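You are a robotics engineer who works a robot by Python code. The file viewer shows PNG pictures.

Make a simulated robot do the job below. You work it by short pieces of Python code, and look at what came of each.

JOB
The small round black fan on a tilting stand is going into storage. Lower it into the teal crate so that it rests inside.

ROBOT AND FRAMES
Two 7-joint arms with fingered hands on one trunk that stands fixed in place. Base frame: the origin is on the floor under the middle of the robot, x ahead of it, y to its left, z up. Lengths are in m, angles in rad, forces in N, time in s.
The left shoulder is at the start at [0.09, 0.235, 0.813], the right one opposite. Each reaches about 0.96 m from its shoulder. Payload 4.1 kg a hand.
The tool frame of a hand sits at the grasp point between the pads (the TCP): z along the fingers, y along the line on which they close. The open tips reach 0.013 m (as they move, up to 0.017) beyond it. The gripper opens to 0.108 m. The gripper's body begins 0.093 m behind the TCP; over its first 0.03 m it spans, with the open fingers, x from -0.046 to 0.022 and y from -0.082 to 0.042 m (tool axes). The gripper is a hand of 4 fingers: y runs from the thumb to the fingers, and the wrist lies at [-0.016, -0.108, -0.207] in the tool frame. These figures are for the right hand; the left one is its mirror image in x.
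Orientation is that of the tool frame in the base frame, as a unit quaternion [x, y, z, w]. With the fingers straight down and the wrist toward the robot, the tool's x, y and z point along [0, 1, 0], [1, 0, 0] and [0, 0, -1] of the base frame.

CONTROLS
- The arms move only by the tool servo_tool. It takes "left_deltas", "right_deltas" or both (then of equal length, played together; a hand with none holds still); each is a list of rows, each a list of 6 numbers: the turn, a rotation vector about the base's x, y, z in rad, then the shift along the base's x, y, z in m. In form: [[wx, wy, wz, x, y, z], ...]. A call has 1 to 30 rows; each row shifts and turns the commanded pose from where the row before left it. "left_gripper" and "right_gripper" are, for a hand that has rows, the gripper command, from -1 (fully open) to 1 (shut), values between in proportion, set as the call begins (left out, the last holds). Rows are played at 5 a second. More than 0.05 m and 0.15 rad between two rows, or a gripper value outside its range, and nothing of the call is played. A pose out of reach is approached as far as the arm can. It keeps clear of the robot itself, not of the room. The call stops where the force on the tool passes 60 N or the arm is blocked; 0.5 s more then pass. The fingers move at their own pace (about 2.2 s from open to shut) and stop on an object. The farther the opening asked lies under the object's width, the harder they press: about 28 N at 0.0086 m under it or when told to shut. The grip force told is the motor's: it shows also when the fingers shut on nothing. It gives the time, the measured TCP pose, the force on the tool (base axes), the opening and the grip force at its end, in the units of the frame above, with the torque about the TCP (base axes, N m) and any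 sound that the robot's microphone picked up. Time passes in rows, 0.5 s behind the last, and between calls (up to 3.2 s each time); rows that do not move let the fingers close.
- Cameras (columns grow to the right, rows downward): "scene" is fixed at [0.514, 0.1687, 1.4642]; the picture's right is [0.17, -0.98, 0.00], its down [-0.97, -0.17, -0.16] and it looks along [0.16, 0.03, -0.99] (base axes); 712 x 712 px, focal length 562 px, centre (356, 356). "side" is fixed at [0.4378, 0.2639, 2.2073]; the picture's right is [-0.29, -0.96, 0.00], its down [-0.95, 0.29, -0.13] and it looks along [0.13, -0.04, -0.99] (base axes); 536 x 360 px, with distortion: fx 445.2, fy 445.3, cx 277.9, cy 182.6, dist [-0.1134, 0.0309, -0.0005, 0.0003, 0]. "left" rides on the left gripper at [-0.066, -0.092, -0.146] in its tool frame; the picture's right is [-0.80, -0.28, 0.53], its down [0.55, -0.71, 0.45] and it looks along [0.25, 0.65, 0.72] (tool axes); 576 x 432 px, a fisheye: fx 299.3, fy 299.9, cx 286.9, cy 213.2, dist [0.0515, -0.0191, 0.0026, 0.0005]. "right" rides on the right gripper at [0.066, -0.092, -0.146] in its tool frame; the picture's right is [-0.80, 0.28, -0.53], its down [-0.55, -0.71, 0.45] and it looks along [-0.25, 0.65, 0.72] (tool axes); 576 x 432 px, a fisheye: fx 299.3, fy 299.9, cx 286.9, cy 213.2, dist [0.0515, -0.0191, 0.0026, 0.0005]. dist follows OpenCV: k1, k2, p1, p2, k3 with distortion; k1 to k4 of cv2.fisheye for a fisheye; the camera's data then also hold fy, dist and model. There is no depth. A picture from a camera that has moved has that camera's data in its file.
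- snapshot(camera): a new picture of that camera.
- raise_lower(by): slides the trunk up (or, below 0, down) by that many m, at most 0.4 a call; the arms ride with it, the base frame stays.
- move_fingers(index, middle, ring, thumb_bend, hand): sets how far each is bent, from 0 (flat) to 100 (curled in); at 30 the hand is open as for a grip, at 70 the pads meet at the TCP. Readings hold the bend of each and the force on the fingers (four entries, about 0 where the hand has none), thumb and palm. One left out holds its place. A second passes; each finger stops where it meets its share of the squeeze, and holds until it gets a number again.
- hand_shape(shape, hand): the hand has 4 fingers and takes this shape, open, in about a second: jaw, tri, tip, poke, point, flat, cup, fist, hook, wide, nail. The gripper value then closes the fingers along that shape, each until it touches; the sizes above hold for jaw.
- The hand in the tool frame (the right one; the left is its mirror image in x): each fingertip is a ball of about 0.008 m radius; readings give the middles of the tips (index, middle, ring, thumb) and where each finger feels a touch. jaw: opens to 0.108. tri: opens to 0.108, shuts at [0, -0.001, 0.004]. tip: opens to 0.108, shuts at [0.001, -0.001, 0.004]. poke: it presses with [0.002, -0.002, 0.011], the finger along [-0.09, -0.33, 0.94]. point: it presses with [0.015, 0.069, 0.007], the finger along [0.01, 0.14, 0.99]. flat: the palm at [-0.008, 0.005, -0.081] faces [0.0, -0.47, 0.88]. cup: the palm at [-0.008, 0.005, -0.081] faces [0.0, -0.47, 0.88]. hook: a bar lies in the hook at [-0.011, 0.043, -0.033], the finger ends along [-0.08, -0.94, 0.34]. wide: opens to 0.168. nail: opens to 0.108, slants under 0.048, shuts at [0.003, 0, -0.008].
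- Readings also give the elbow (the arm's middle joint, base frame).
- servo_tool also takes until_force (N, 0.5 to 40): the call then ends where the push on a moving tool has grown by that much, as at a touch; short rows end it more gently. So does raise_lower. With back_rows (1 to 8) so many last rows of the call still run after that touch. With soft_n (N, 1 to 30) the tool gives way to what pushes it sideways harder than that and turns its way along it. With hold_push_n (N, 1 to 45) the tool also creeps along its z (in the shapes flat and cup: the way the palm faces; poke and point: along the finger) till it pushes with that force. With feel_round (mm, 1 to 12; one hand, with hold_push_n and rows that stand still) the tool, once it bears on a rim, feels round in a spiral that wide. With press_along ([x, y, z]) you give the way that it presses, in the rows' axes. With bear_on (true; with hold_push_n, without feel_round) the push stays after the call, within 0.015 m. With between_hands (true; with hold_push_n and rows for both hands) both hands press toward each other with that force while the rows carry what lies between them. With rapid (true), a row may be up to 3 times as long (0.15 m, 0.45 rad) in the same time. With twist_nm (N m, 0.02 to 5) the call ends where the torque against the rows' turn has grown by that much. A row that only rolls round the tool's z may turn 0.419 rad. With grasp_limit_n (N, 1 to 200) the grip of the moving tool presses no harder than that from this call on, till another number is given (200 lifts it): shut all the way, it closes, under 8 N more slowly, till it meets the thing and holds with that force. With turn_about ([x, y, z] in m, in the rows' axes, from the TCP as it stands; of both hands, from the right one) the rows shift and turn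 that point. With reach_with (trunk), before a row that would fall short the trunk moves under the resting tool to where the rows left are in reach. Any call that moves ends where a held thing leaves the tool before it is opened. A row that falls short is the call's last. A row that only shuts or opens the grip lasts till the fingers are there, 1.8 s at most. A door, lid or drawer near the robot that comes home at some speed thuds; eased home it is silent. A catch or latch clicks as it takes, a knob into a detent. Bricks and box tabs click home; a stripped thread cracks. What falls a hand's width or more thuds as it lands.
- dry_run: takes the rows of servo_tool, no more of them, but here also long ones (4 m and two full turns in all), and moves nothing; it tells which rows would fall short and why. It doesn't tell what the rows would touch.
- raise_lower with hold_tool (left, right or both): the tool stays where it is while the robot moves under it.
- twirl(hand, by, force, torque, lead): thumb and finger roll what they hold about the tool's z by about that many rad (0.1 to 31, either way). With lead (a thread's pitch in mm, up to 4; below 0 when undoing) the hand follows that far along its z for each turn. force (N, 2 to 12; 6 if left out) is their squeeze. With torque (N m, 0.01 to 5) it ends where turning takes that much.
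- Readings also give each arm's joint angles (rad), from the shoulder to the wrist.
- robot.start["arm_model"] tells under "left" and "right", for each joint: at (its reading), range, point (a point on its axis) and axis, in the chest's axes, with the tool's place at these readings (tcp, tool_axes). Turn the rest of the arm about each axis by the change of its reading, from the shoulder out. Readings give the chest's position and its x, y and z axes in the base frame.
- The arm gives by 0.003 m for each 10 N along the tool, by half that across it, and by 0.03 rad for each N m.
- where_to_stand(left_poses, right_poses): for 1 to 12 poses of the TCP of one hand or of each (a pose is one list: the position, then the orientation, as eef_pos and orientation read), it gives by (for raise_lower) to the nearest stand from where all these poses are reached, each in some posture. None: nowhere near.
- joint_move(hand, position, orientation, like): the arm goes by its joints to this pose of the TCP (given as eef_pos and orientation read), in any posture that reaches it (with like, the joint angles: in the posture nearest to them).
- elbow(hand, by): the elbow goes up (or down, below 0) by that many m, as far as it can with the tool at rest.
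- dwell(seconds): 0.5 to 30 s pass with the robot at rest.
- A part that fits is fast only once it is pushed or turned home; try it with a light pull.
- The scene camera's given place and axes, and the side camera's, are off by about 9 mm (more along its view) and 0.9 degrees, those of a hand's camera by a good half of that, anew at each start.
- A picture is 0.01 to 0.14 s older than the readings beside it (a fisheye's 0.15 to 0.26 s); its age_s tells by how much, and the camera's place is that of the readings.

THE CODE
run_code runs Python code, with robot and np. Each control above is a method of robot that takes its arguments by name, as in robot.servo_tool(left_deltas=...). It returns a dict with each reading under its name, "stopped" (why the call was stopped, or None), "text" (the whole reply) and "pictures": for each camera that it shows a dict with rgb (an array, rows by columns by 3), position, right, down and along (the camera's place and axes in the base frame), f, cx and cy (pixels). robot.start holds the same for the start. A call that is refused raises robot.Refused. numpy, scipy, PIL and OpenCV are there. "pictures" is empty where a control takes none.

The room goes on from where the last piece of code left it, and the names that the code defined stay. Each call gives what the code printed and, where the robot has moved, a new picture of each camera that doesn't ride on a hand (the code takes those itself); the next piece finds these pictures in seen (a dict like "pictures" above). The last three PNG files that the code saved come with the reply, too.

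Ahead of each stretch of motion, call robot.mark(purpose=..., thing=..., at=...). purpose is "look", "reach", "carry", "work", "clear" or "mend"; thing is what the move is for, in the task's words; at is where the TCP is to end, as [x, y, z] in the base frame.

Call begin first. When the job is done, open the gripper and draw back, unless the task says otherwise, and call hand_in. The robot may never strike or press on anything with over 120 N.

Request:
begin()

```text
The code runs in /workdir/runs/start0.
t: 0.0
left_eef_pos: [0.5494, 0.3452, 0.8936]
left_orientation: [0.707, 0.708, 0.0, 0.001]
left_contact_force: [0.4, -0.3, -0.2]
left_moment: [0.03, 0.0, 0.02]
left_opening: 0.1077
left_gripper_force: 0.1
left_shape: jaw
left_bend: [30.0, 30.0, 30.0, 30.0]
left_finger forces: [0.0, 0.0, 0.0, 0.1, 0.1, 0.0]
left_fingertips: [[-0.009, 0.0614, 0.0039], [0.0097, 0.0624, 0.004], [0.0281, 0.0619, -0.0001], [0.0072, -0.0612, 0.002]]
left_joint angles: [1.178, 1.204, -0.215, 2.098, 1.407, -2.016, 0.939]
left_elbow: [0.3237, 0.5383, 0.8389]
right_eef_pos: [0.6381, -0.1141, 0.8681]
right_orientation: [0.707, 0.707, 0.0, 0.001]
right_contact_force: [-0.3, 0.6, 1.0]
right_moment: [-0.01, 0.0, 0.01]
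right_opening: 0.1077
right_gripper_force: 0.2
right_shape: jaw
right_bend: [30.0, 30.0, 30.0, 30.0]
right_finger forces: [0.0, 0.0, 0.0, 0.0, 0.0, 0.1]
right_fingertips: [[0.0092, 0.0609, 0.0046], [-0.0102, 0.0618, 0.0035], [-0.0277, 0.0621, 0.0005], [-0.0072, -0.0613, 0.0023]]
right_joint angles: [1.759, 0.99, -1.04, 1.524, -1.761, 1.592, -2.231]
right_elbow: [0.3956, -0.4236, 0.9631]
trunk travel left (down, up): [-0.307, 0.633]
chest position: [-0.0042, 0.008, 0.8012]
chest axes: [[1.0, 0.0001, 0.0058], [0.0, 0.9999, -0.0106], [-0.0058, 0.0106, 0.9999]]
at 0 s; pictures: scene, side
```

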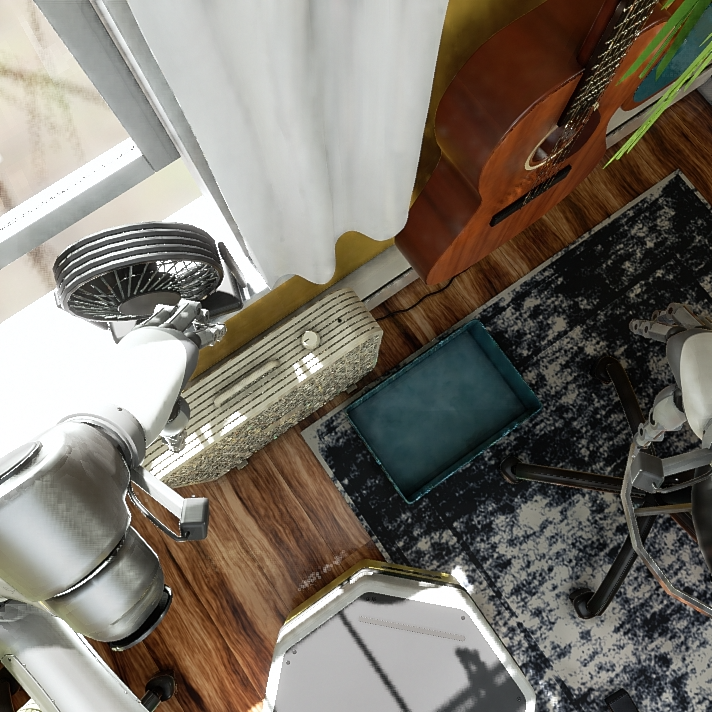

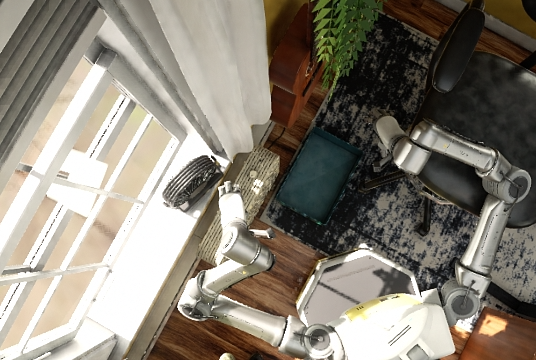

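```python
from PIL import Image
import cv2
print(robot.start.keys())
P0=robot.start['pictures']
for k,v in P0.items():
    print(k,{a:b for a,b in v.items() if a!='rgb'})
L=robot.snapshot(camera='left'); R=robot.snapshot(camera='right')
print(L.keys())
L0=L['pictures']['left']; R0=R['pictures']['right']
print({a:b for a,b in L0.items() if a!='rgb'})
def up(rgb,box=None,s=2,name='a.png'):
    im=Image.fromarray(np.asarray(rgb).astype(np.uint8))
    if box: im=im.crop(box)
    im=im.resize((int(im.width*s),int(im.height*s)),Image.LANCZOS); im.save(name)
up(L0['rgb'],None,2,'l.png'); up(R0['rgb'],None,2,'r.png'); up(P0['scene']['rgb'],(20,170,300,400),4,'s.png')
print(robot.start['arm_model'])
```

```text
dict_keys(['stopped', 'text', 't', 'left_eef_pos', 'left_orientation', 'left_contact_force', 'left_moment', 'left_opening', 'left_gripper_force', 'left_shape', 'left_bend', 'left_finger forces', 'left_fingertips', 'left_joint angles', 'left_elbow', 'right_eef_pos', 'right_orientation', 'right_contact_force', 'right_moment', 'right_opening', 'right_gripper_force', 'right_shape', 'right_bend', 'right_finger forces', 'right_fingertips', 'right_joint angles', 'right_elbow', 'trunk travel left (down, up)', 'chest position', 'chest axes', 'pictures', 'arm_model'])
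scene {'position': array([0.514 , 0.1687, 1.4642]), 'right': array([ 0.1737, -0.9848,  0.    ]), 'down': array([-0.9714, -0.1714, -0.1642]), 'along': array([ 0.1617,  0.0285, -0.9864]), 'f': 562.0, 'cx': 356.0, 'cy': 356.0, 'age_s': 0.063}
right {'position': array([ 0.5459, -0.0484,  1.0155]), 'right': array([ 0.2828, -0.7961,  0.5351]), 'down': array([-0.7043, -0.5511, -0.4477]), 'along': array([ 0.6512, -0.2503, -0.7164]), 'f': 299.3, 'cx': 286.9, 'cy': 213.2, 'fy': 299.9, 'dist': array([ 0.0515, -0.0191,  0.0026,  0.0005]), 'model': 'fisheye', 'age_s': 0.196}
left {'position': array([0.4569, 0.2804, 1.0398]), 'right': array([-0.2829, -0.7967, -0.534 ]), 'down': array([-0.7048,  0.5503, -0.4475]), 'along': array([ 0.6505,  0.2498, -0.7172]), 'f': 299.3, 'cx': 286.9, 'cy': 213.2, 'fy': 299.9, 'dist': array([ 0.0515, -0.0191,  0.0026,  0.0005]), 'model': 'fisheye', 'age_s': 0.257}
side {'position': array([0.4378, 0.2639, 2.2073]), 'right': array([-0.2929, -0.9561,  0.    ]), 'down': array([-0.9478,  0.2904, -0.1318]), 'along': array([ 0.126 , -0.0386, -0.9913]), 'f': 445.2, 'cx': 277.9, 'cy': 182.6, 'fy': 445.3, 'dist': array([-0.1134,  0.0309, -0.0005,  0.0003,  0.    ]), 'model': 'radial', 'age_s': 0.072}
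dict_keys(['stopped', 'text', 'taken', 'pictures'])
{'position': array([0.4569, 0.2804, 1.0398]), 'right': array([-0.2829, -0.7967, -0.534 ]), 'down': array([-0.7048,  0.5503, -0.4475]), 'along': array([ 0.6505,  0.2498, -0.7172]), 'f': 299.3, 'cx': 286.9, 'cy': 213.2, 'fy': 299.9, 'dist': array([ 0.0515, -0.0191,  0.0026,  0.0005]), 'model': 'fisheye', 'age_s': 0.257}
{'left': {'at': [1.17862, 1.20463, -0.21415, 2.09719, 1.40656, -2.01603, 0.93811], 'range': [[-1.15192, 2.96706], [-0.40143, 2.56563], [-2.56563, 2.56563], [0.03491, 2.51327], [-2.86234, 2.86234], [-2.00713, 2.00713], [-3.00197, 3.00197]], 'point': [[0.0746, 0.1572, 0.0001], [0.0948, 0.2266, 0.0135], [0.1604, 0.3209, 0.0149], [0.3303, 0.5289, 0.042], [0.3726, 0.4668, 0.1227], [0.4538, 0.338, 0.3001], [0.4864, 0.339, 0.2559]], 'axis': [[-0.0018, -0.9521, -0.3057], [0.3873, -0.2825, 0.8776], [-0.5711, -0.8208, -0.0121], [0.6249, -0.4252, -0.6547], [-0.1732, 0.7422, -0.6474], [-0.6488, -0.5805, -0.492], [-0.5941, -0.0175, 0.8042]], 'slides': [False, False, False, False, False, False, False], 'tcp': [0.56, 0.3264, 0.0918], 'tool_axes': [[0.0002, 0.9998, 0.0219], [1.0, 0.0, -0.0096], [-0.0096, 0.0219, -0.9997]]}, 'right': {'at': [1.75929, 0.98908, -1.04091, 1.52402, -1.76174, 1.59122, -2.23105], 'range': [[-1.15192, 2.96706], [-0.40143, 2.56563], [-2.56563, 2.56563], [0.03491, 2.51327], [-2.86234, 2.86234], [-2.00713, 2.00713], [-3.00197, 3.00197]], 'point': [[0.0746, -0.1741, -0.0034], [0.0961, -0.2404, 0.0204], [0.1834, -0.3056, 0.0567], [0.4012, -0.4324, 0.1533], [0.4753, -0.3689, 0.2045], [0.542, -0.1528, 0.2637], [0.5747, -0.152, 0.2194]], 'axis': [[0.0017, -0.9584, 0.2853], [0.1819, -0.2803, -0.9425], [0.76, -0.5682, 0.3156], [-0.4723, -0.1492, 0.8687], [0.4816, 0.7818, 0.3961], [-0.6351, 0.6228, -0.4569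], [0.594, 0.0156, -0.8043]], 'slides': [False, False, False, False, False, False, False], 'tcp': [0.6482, -0.1325, 0.056], 'tool_axes': [[0.0004, 0.9998, 0.0198], [1.0, -0.0003, -0.0098], [-0.0098, 0.0198, -0.9998]]}}
at 0 s; pictures: l.png, r.png, s.png
```

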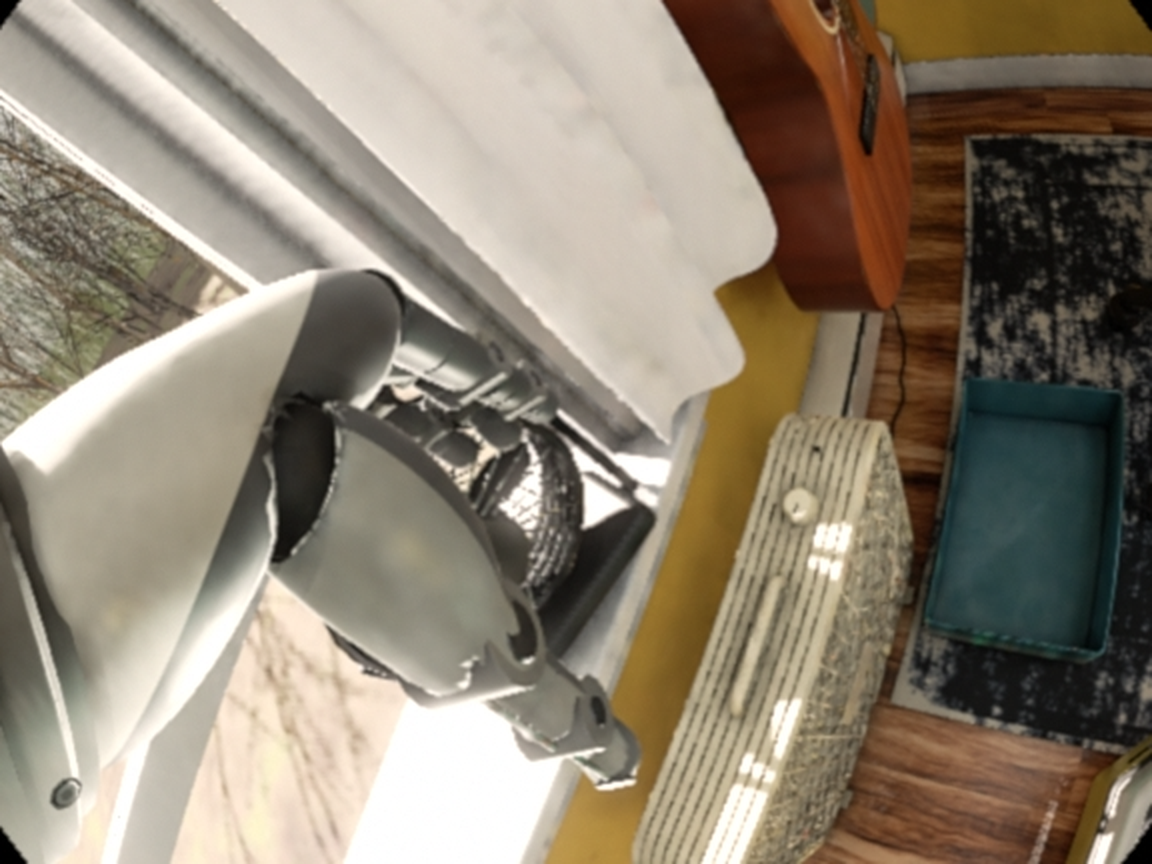

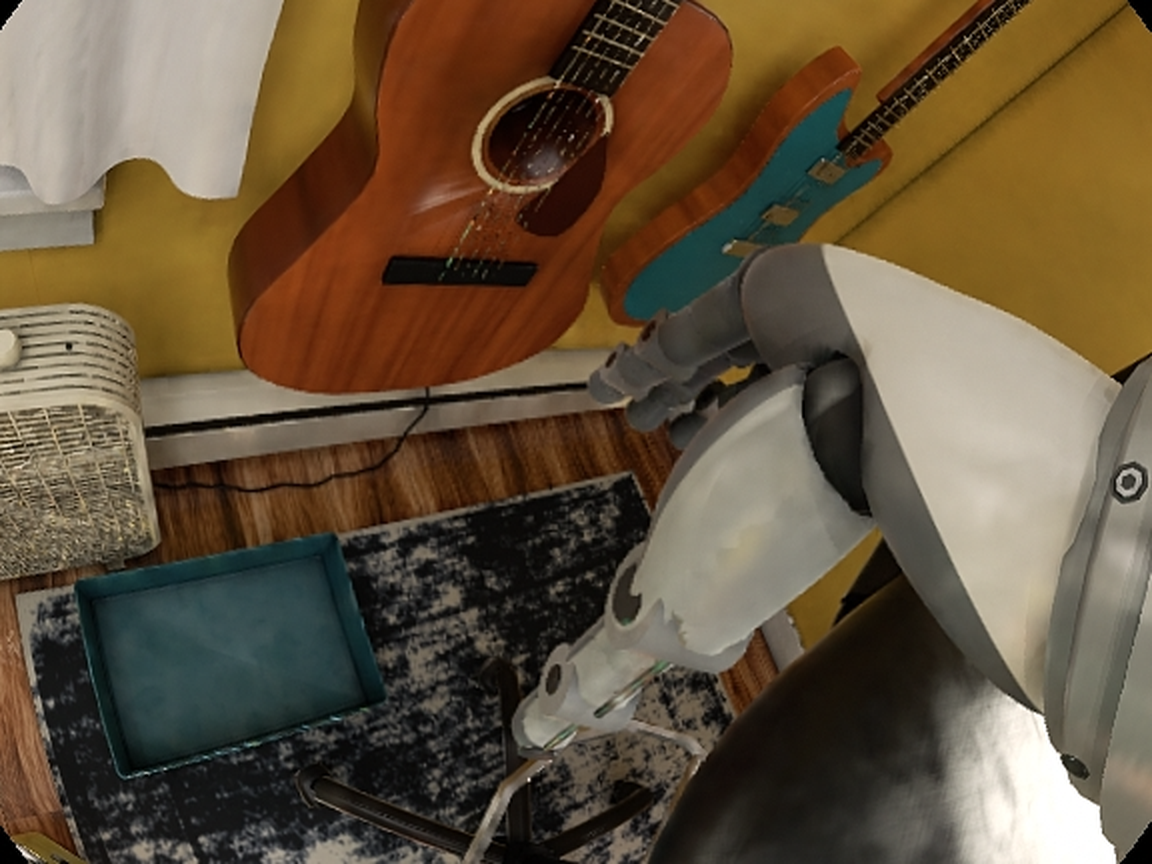

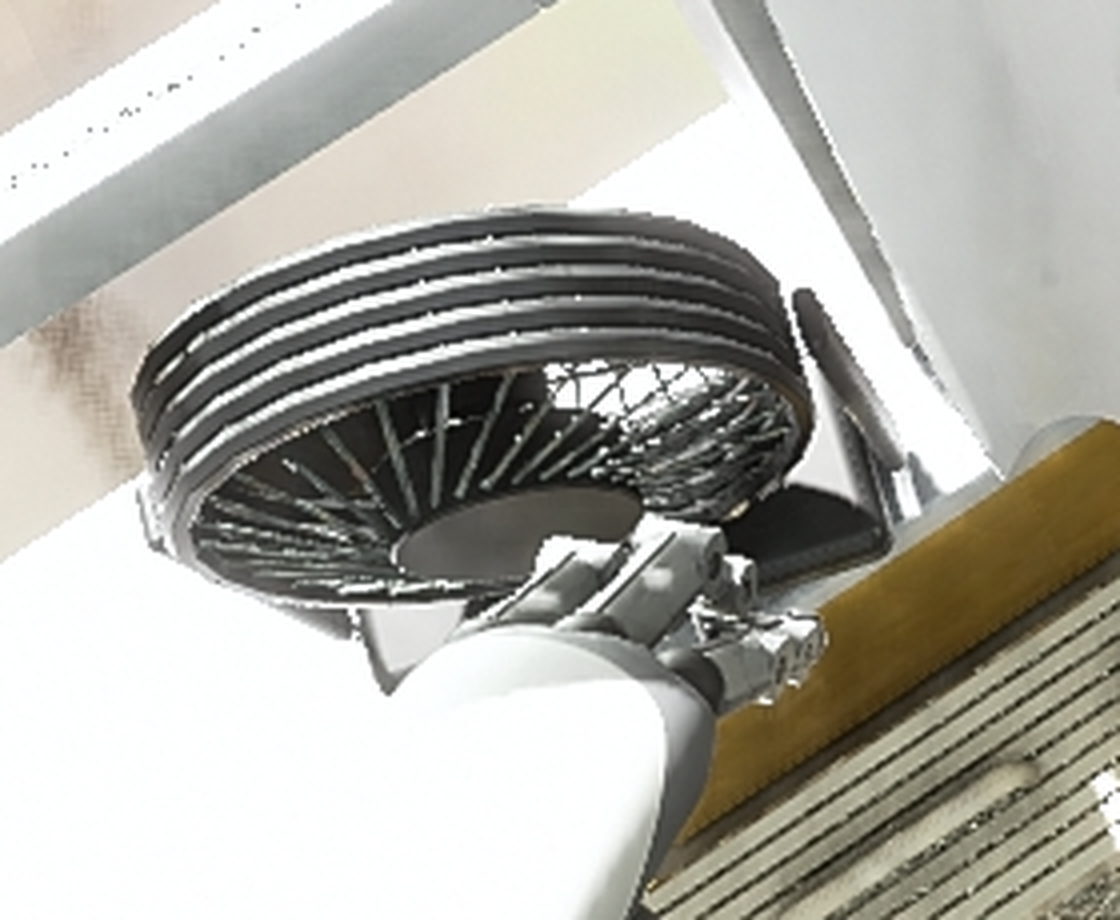

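```python
up(P0['side']['rgb'],(140,130,260,240),9,'a.png')
up(P0['scene']['rgb'],(320,290,580,530),4,'b.png')
up(P0['side']['rgb'],None,2.5,'c.png')
```

```text
at 0 s; pictures: a.png, b.png, c.png
```

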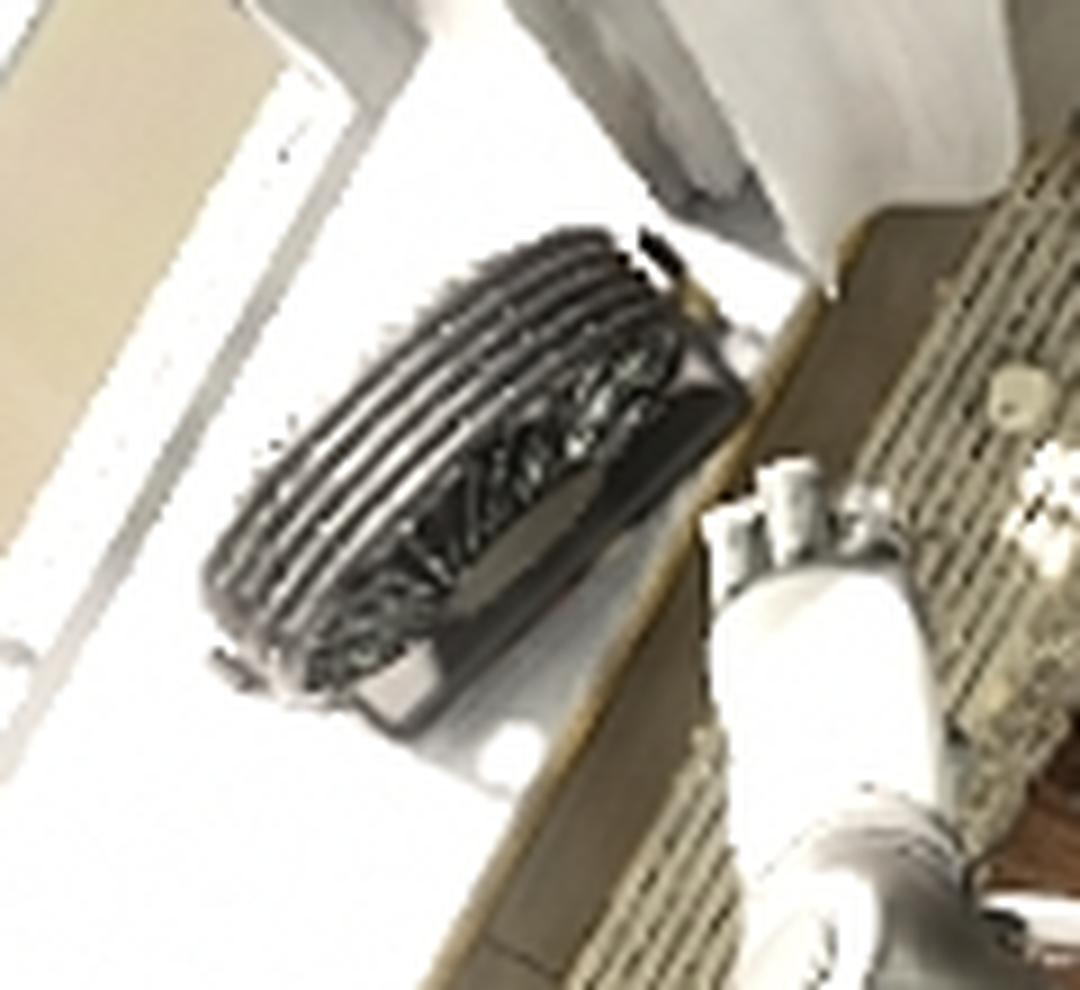

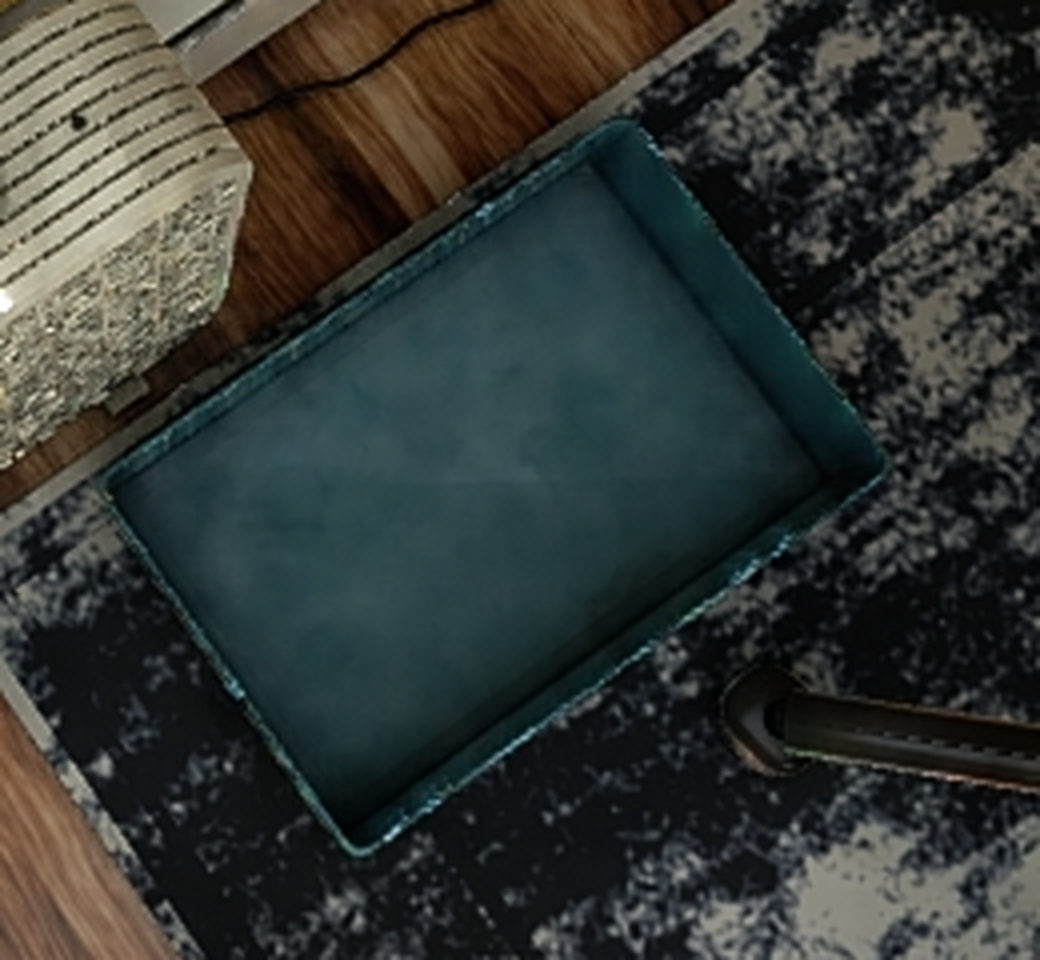

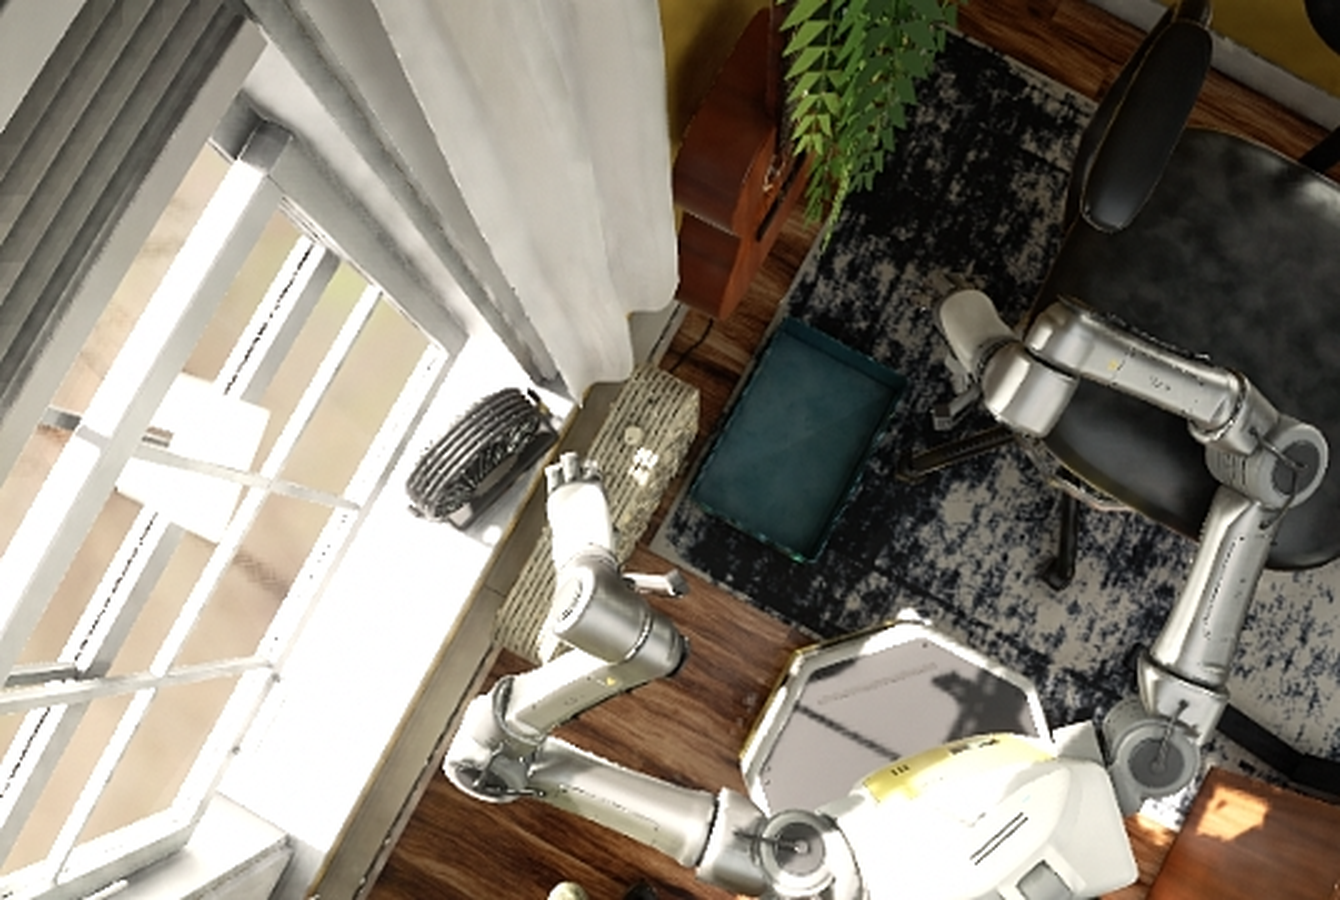

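```python
from scipy.spatial.transform import Rotation as Rot
from scipy.optimize import least_squares
def Kof(c): return np.array([[c['f'],0,c['cx']],[0,c.get('fy',c['f']),c['cy']],[0,0,1.]])
def Rof(c): return np.array([c['right'],c['down'],c['along']],float)
def ray(c,uv):
    p=np.array([[uv]],float); m=c.get('model')
    if m=='fisheye': n=cv2.fisheye.undistortPoints(p,Kof(c),np.array(c['dist'],float))[0,0]
    elif m=='radial': n=cv2.undistortPoints(p,Kof(c),np.array(c['dist'],float))[0,0]
    else: n=np.array([(uv[0]-c['cx'])/c['f'],(uv[1]-c['cy'])/c['f']])
    d=Rof(c).T@np.array([n[0],n[1],1.]); return np.array(c['position'],float),d/np.linalg.norm(d)
def proj(c,X):
    X=np.atleast_2d(np.array(X,float)); q=(X-np.array(c['position']))@Rof(c).T; m=c.get('model')
    if m=='fisheye':
        r=np.hypot(q[:,0],q[:,1]); th=np.arctan2(r,q[:,2]); k=c['dist']
        td=th*(1+k[0]*th**2+k[1]*th**4+k[2]*th**6+k[3]*th**8); s=td/np.maximum(r,1e-9)
        return np.c_[c['f']*q[:,0]*s+c['cx'],c['fy']*q[:,1]*s+c['cy']]
    if m=='radial':
        return cv2.projectPoints(q,np.zeros(3),np.zeros(3),Kof(c),np.array(c['dist'],float))[0][:,0]
    return np.c_[c['f']*q[:,0]/q[:,2]+c['cx'],c['f']*q[:,1]/q[:,2]+c['cy']]
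def tri(obs):
    A=np.zeros((3,3)); b=np.zeros(3)
    for c,uv in obs:
        o,d=ray(c,uv); M=np.eye(3)-np.outer(d,d); A+=M; b+=M@o
    X=np.linalg.solve(A,b)
    return X,[np.round(proj(c,X)[0]-uv,1) for c,uv in obs]
def onz(c,uv,z):
    o,d=ray(c,uv); return o+d*(z-o[2])/d[2]
S0=P0['scene']; D0=P0['side']
def px(x,y,s,ox=0,oy=0): return np.array([(x+.5)/s-.5+ox,(y+.5)/s-.5+oy])
cor={'A':[(S0,px(105,480,4,320,290)),(L0,px(924,630,2)),(R0,px(75,582,2)),(D0,px(690,503,2.5))],
'B':[(S0,px(628,115,4,320,290)),(L0,px(965,380,2)),(R0,px(335,533,2)),(D0,px(787,318,2.5))],
'C':[(S0,px(890,465,4,320,290)),(L0,px(1124,392,2)),(R0,px(385,697,2)),(D0,px(908,378,2.5))],
'D':[(S0,px(358,858,4,320,290)),(L0,px(1103,660,2)),(R0,px(122,778,2)),(D0,px(815,563,2.5))],
'knob':[(S0,np.array([310.,339])),(L0,px(797,505,2)),(D0,px(1020,398,9,140,130))],
'dot':[(S0,px(79,122,4,320,290)),(L0,px(816,450,2)),(R0,px(69,346,2))],
'basecornerR':[(S0,px(888,548,4,20,170)),(L0,px(655,515,2)),(D0,px(752,402,9,140,130))],
'basecornerL':[(S0,px(388,693,4,20,170)),(D0,px(400,742,9,140,130))],
'pivR':[(S0,px(803,293,4,20,170)),(D0,px(645,235,9,140,130))],
'pivL':[(S0,px(142,492,4,20,170)),(D0,px(215,655,9,140,130))],
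'hub':[(S0,px(518,533,4,20,170)),(D0,px(528,540,9,140,130))],
'rugcorner':[(S0,np.array([301.,431])),(L0,px(890,703,2)),(R0,px(17,594,2)),(D0,px(645,547,2.5))],
'rugcorner2':[(S0,np.array([679.,170])),(L0,px(967,135,2)),(R0,px(631,471,2))],
}
np.set_printoptions(precision=4,suppress=True,linewidth=160)
for k,o in cor.items(): print(k,*tri(o))
```

```text
A [0.6098 0.219  0.0947] [array([-3.4, -3. ]), array([-0.5, -5.2]), array([0.5, 2.3]), array([0.6, 3.2])]
B [ 0.9015 -0.0683  0.0926] [array([-0.7, -6.5]), array([-0.3, -0.7]), array([0.7, 1.8]), array([0.7, 3. ])]
C [ 0.7067 -0.2479  0.1284] [array([ 0.4, -6.3]), array([-2.1, -1.8]), array([1.3, 1.2]), array([1.1, 4.6])]
D [0.4239 0.0285 0.1258] [array([-0.3, -5.1]), array([-1.1, -5.6]), array([-1.3,  0.5]), array([1.3, 4.7])]
knob [0.705  0.2839 0.486 ] [array([ 0.8, -8.1]), array([ 2.3, -0.8]), array([0.1, 3.5])]
dot [0.7309 0.2401 0.5169] [array([-2.2, -3.1]), array([ 1.8, -1.7]), array([-1.8,  2.5])]
basecornerR [0.7154 0.3876 0.6035] [array([ 0.1, -8.7]), array([ 3., -2.]), array([0.1, 4. ])]
basecornerL [0.6208 0.5514 0.6353] [array([ 1.3, -9. ]), array([1.3, 3.6])]
pivR [0.7722 0.4007 0.7163] [array([ 4.3, -6.8]), array([-0.4,  3.3])]
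pivL [0.6563 0.5864 0.7616] [array([ 2.4, -9.5]), array([0.9, 3.8])]
hub [0.6653 0.4667 0.7525] [array([ 2.6, -9. ]), array([0.7, 3.6])]
rugcorner [ 0.5488  0.3226 -0.0049] [array([-1.1, -5.3]), array([-1.3, -4. ]), array([ 0.1, -0.4]), array([2.3, 5.1])]
rugcorner2 [ 1.4031 -0.5531  0.053 ] [array([-2.1, -2.5]), array([ 1.1, -0.6]), array([-0.3,  0.8])]
at 0 s; pictures: none, as the robot has not moved
```

```python
st=robot.start
def tips(r,h):
    Rm=Rot.from_quat(r[h+'_orientation']).as_matrix(); return np.array(r[h+'_eef_pos'])+np.array(r[h+'_fingertips'])@Rm.T
def draw(c,pts,box,s,name,lines=None,gamma=1.0):
    rgb=np.asarray(c['rgb']).astype(float)/255; rgb=(255*rgb**gamma).astype(np.uint8)
    im=Image.fromarray(rgb)
    if box is None: box=(0,0,im.width,im.height)
    im=im.crop(box); im=np.array(im.resize((int(im.width*s),int(im.height*s)),Image.LANCZOS))
    f=lambda X:((proj(c,X)+.5-np.array(box[:2]))*s-.5)
    if pts is not None and len(pts):
        for i,p in enumerate(f(pts)):
            cv2.circle(im,tuple(int(v) for v in p),4,(255,0,0),1); cv2.putText(im,str(i),(int(p[0])+5,int(p[1])-5),0,.45,(255,0,0),1)
    if lines:
        cols=[(0,255,0),(255,0,255),(0,200,255),(255,160,0),(255,0,0),(80,80,255)]
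        for j,l in enumerate(lines): cv2.polylines(im,[f(l).astype(np.int32)],False,cols[j%6],1,cv2.LINE_AA)
    if name: Image.fromarray(im).save(name)
    return im
T=np.vstack([tips(st,'left'),tips(st,'right')])
a=draw(S0,T,(120,280,250,470),5,None); b=draw(S0,T,(590,280,712,470),5,None,gamma=.7)
Image.fromarray(np.hstack([a,b])).save('a.png')
a=draw(L0,T[:4],(180,120,360,410),3.5,None); b=draw(R0,T[4:],(230,120,410,410),3.5,None,gamma=.7)
Image.fromarray(np.hstack([a,b])).save('b.png')
a=draw(D0,T,(200,160,290,260),7,None); b=draw(D0,T,(350,100,440,200),7,None,gamma=.7)
Image.fromarray(np.hstack([a,b])).save('c.png')
```

```text
at 0 s; pictures: a.png, b.png, c.png
```

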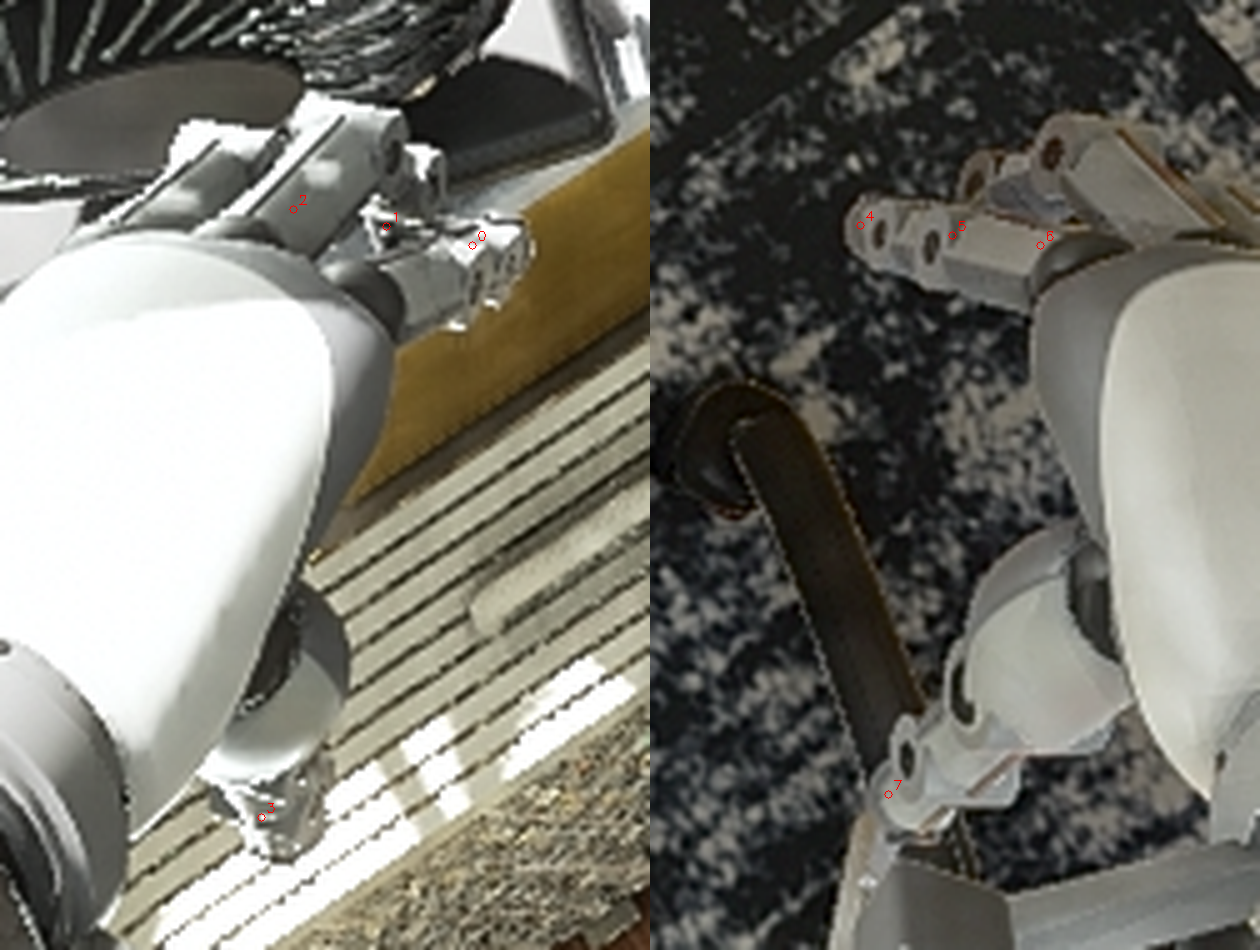

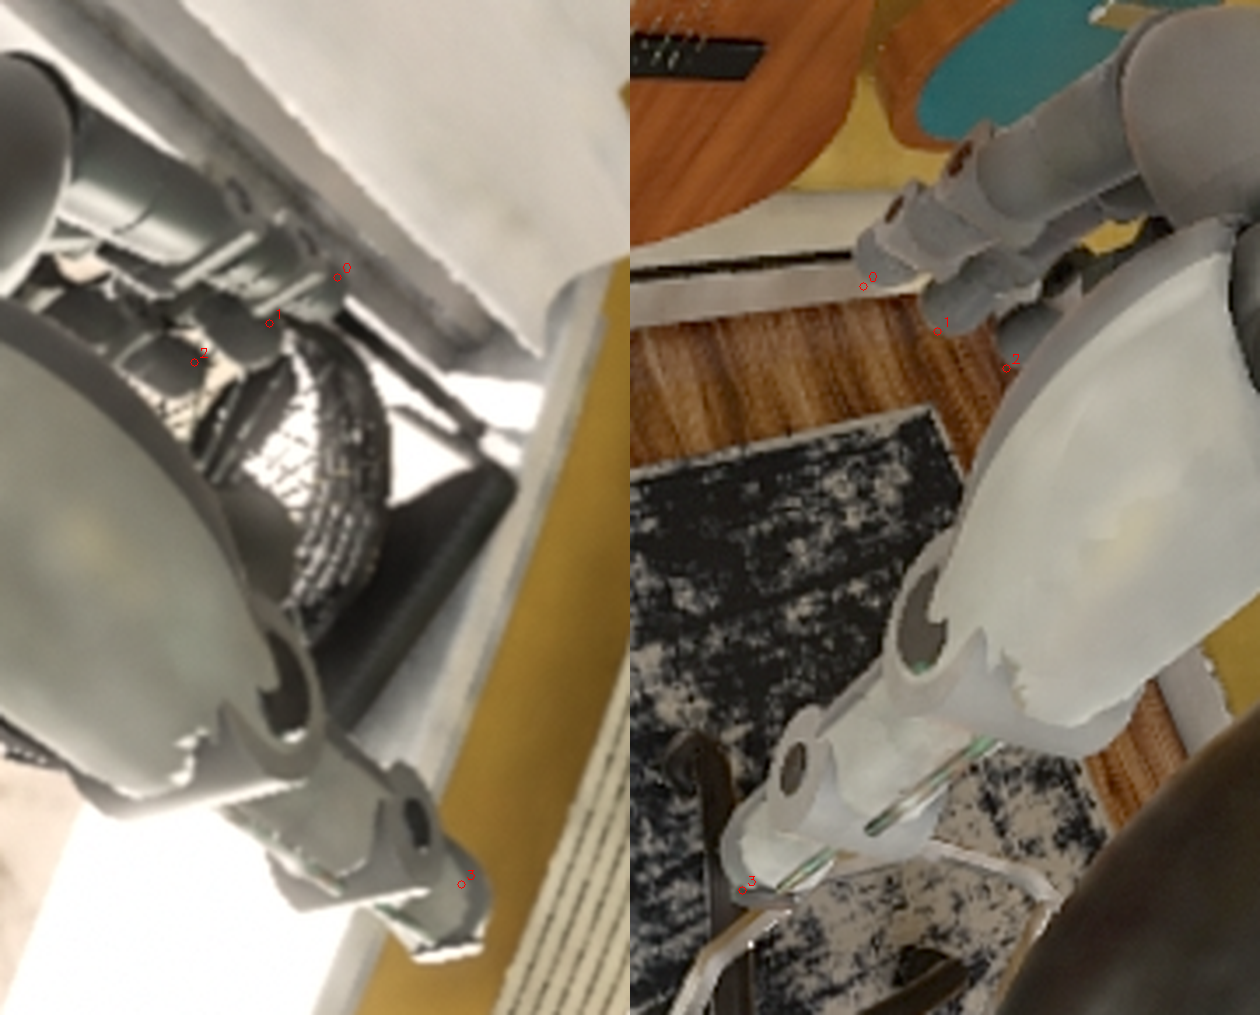

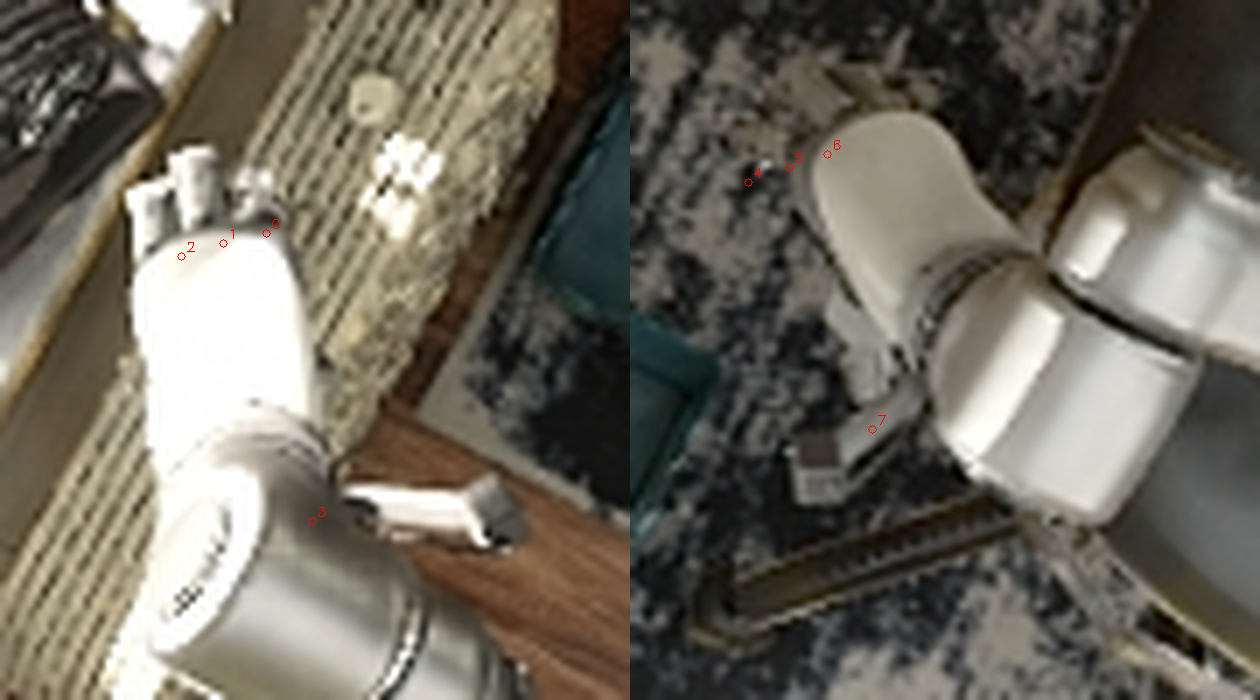

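```python
cams={'S':S0,'D':D0,'L':L0,'R':R0}
idn={id(v):k for k,v in cams.items()}
def adj(c,p):
    d=dict(c); Rm=Rot.from_rotvec(p[:3]).as_matrix()@Rof(c)   # in camera axes
    d['right'],d['down'],d['along']=Rm; d['position']=np.array(c['position'])+Rof(c).T@p[3:]; return d
known=[('S',T[0],px(505,243,5,120,280),2.5),('S',T[3],px(285,828,5,120,280),2.5),('S',T[4],px(222,228,5,590,280),2.5),('S',T[7],px(248,808,5,590,280),3),
('L',T[0],px(317,290,3.5,180,120),2.5),('L',T[1],px(250,335,3.5,180,120),2.5),('L',T[2],px(168,368,3.5,180,120),2.5),('L',T[3],px(450,905,3.5,180,120),4),
('R',T[4],px(255,260,3.5,230,120),2.5),('R',T[5],px(322,305,3.5,230,120),2.5),('R',T[6],px(398,338,3.5,230,120),2.5),('R',T[7],px(132,865,3.5,230,120),4),
('D',T[0],px(255,195,7,200,160),2),('D',T[4],px(745-630,145,7,350,100),2.5)]
names=list(cor); ck=list(cams)
def res(x):
    C={k:adj(cams[k],x[6*i:6*i+6]) for i,k in enumerate(ck)}; X=x[24:].reshape(-1,3); r=[]
    for i,k in enumerate(ck):
        sa,sp=(0.009,0.006) if k in 'SD' else (0.005,0.003)
        r+=list(x[6*i:6*i+3]/sa)+list(x[6*i+3:6*i+6]/sp)
    for j,n in enumerate(names):
        w=1.0 if n not in('pivR','pivL','hub','knob') else 2
        for c,uv in cor[n]: r+=list((proj(C[idn[id(c)]],X[j])[0]-uv)/w)
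    for k,Xk,uv,s in known: r+=list((proj(C[k],Xk)[0]-uv)/s)
    z=X[:4,2]; r+=list((z-z.mean())/0.002)
    r+=[(X[names.index('rugcorner'),2]-0.006)/0.004,(X[names.index('rugcorner2'),2]-0.006)/0.004,(X[names.index('basecornerR'),2]-X[names.index('basecornerL'),2])/0.003,(X[names.index('pivR'),2]-X[names.index('pivL'),2])/0.003]
    return np.array(r)
x0=np.r_[np.zeros(24),np.array([tri(cor[n])[0] for n in names]).ravel()]
sol=least_squares(res,x0,loss='soft_l1'); print(sol.cost, sol.x[:24].reshape(4,6))
CP={k:sol.x[6*i:6*i+6] for i,k in enumerate(ck)}
C={k:adj(cams[k],CP[k]) for k in ck}; XX=dict(zip(names,sol.x[24:].reshape(-1,3)))
for n in names: print(n,XX[n],[np.round(proj(C[idn[id(c)]],XX[n])[0]-uv,1) for c,uv in cor[n]])
for k,Xk,uv,s in known: print(k,proj(C[k],Xk)[0]-uv)
for a,b in ['AB','BC','CD','DA']: print(a,b,np.linalg.norm(XX[a]-XX[b]),np.degrees(np.arctan2(*(XX[b]-XX[a])[[1,0]])))
```

```text
21.73052471742833 [[-0.0027  0.0034  0.0027 -0.0018 -0.0003 -0.0032]
 [ 0.014  -0.0025  0.0051  0.0007  0.0019 -0.0001]
 [-0.0007 -0.0002 -0.0032  0.0039 -0.0016  0.0037]
 [ 0.0058  0.0041 -0.0018 -0.0029  0.004  -0.0017]]
A [0.6019 0.2188 0.1196] [array([-1.6,  1. ]), array([ 0.5, -3.8]), array([-0.1,  0.1]), array([-0.2, -2.3])]
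B [ 0.8823 -0.0603  0.1199] [array([-0.1, -0.2]), array([1. , 0.2]), array([-0.3, -0.1]), array([-0.2, -0.7])]
C [ 0.6978 -0.2456  0.1203] [array([ 0.2, -0.5]), array([-1.2,  1.6]), array([1.1, 0.7]), array([-0.2,  0.6])]
D [0.4145 0.0307 0.1196] [array([0.1, 0.2]), array([-0.2, -1.5]), array([-0.6,  0.3]), array([-0.2,  0.4])]
knob [0.6835 0.2836 0.5364] [array([-0.5, -0.4]), array([ 0.8, -0.2]), array([-0.2,  0.1])]
dot [0.729  0.2415 0.5166] [array([-0.1, -0.3]), array([0.6, 0.2]), array([-0. , -0.2])]
basecornerR [0.696  0.3821 0.6369] [array([ 0.3, -0.1]), array([-0.5,  0.2]), array([0.6, 0.4])]
basecornerL [0.6076 0.5558 0.6372] [array([ 0.2, -0. ]), array([-0.4,  0.3])]
pivR [0.7443 0.3928 0.7737] [array([-0.1, -0.2]), array([0.4, 0.2])]
pivL [0.6418 0.5861 0.7738] [array([ 0.1, -0.1]), array([-0.2,  0.4])]
hub [0.6499 0.4648 0.7734] [array([ 0., -0.]), array([0. , 0.1])]
rugcorner [0.5377 0.323  0.0051] [array([0.2, 0.1]), array([-0.3, -0.3]), array([-0.4, -0.5]), array([1.4, 0.5])]
rugcorner2 [ 1.4329 -0.575   0.0065] [array([ 0. , -0.1]), array([0.2, 1.6]), array([ 0.6, -0.2])]
S [-1.8892  2.1869]
S [ 0.0245 -1.3763]
S [0.4075 2.1953]
S [ 0.6388 -0.364 ]
L [ 0.3403 -1.3977]
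L [-0.2002 -0.9403]
L [1.7363 1.1482]
L [-3.1241  0.7089]
R [-1.2603  0.629 ]
R [0.5523 0.5834]
R [-1.6531  1.5703]
R [ 1.31   -2.2371]
D [ 0.2767 -1.5967]
D [-0.4516 -1.0851]
A B 0.39563345687462936 -44.87577393493107
B C 0.26144944313963936 -134.8794346744956
C D 0.39571341790668646 135.71129364447586
D A 0.2655036113391455 45.107953461092706
at 0 s; pictures: none, as the robot has not moved
```

```python
ctr=(XX['pivR']+XX['pivL'])/2; u=XX['pivR']-XX['pivL']; u[2]=0; u/=np.linalg.norm(u); n=np.array([-u[1],u[0],0]); Z=np.array([0,0,1.])
print(ctr,u,n,(XX['hub']-ctr)@np.array([u,n,Z]).T,(XX['basecornerR']-ctr)@np.array([u,n,Z]).T,(XX['basecornerL']-ctr)@np.array([u,n,Z]).T)
def circ(c,r,a,b,N=80):
    t=np.linspace(0,2*np.pi,N); return c+r*(np.outer(np.cos(t),a)+np.outer(np.sin(t),b))
ls=[circ(ctr-0.03*n,0.1,u,Z),circ(ctr+0.025*n,0.1,u,Z),circ(XX['hub'],0.038,u,Z)]
draw(C['S'],[ctr],(40,200,260,360),5.5,'a.png',ls,gamma=.8); draw(C['D'],[ctr],(150,140,240,225),11,'b.png',ls,gamma=.8); draw(C['L'],[ctr],(150,170,350,370),5,'c.png',ls,gamma=.8);
```

```text
[0.6931 0.4895 0.7737] [ 0.4684 -0.8835  0.    ] [0.8835 0.4684 0.    ] [ 0.0015 -0.0497 -0.0004] [ 0.0962 -0.0477 -0.1368] [-0.0986 -0.0445 -0.1365]
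at 0 s; pictures: a.png, b.png, c.png
```

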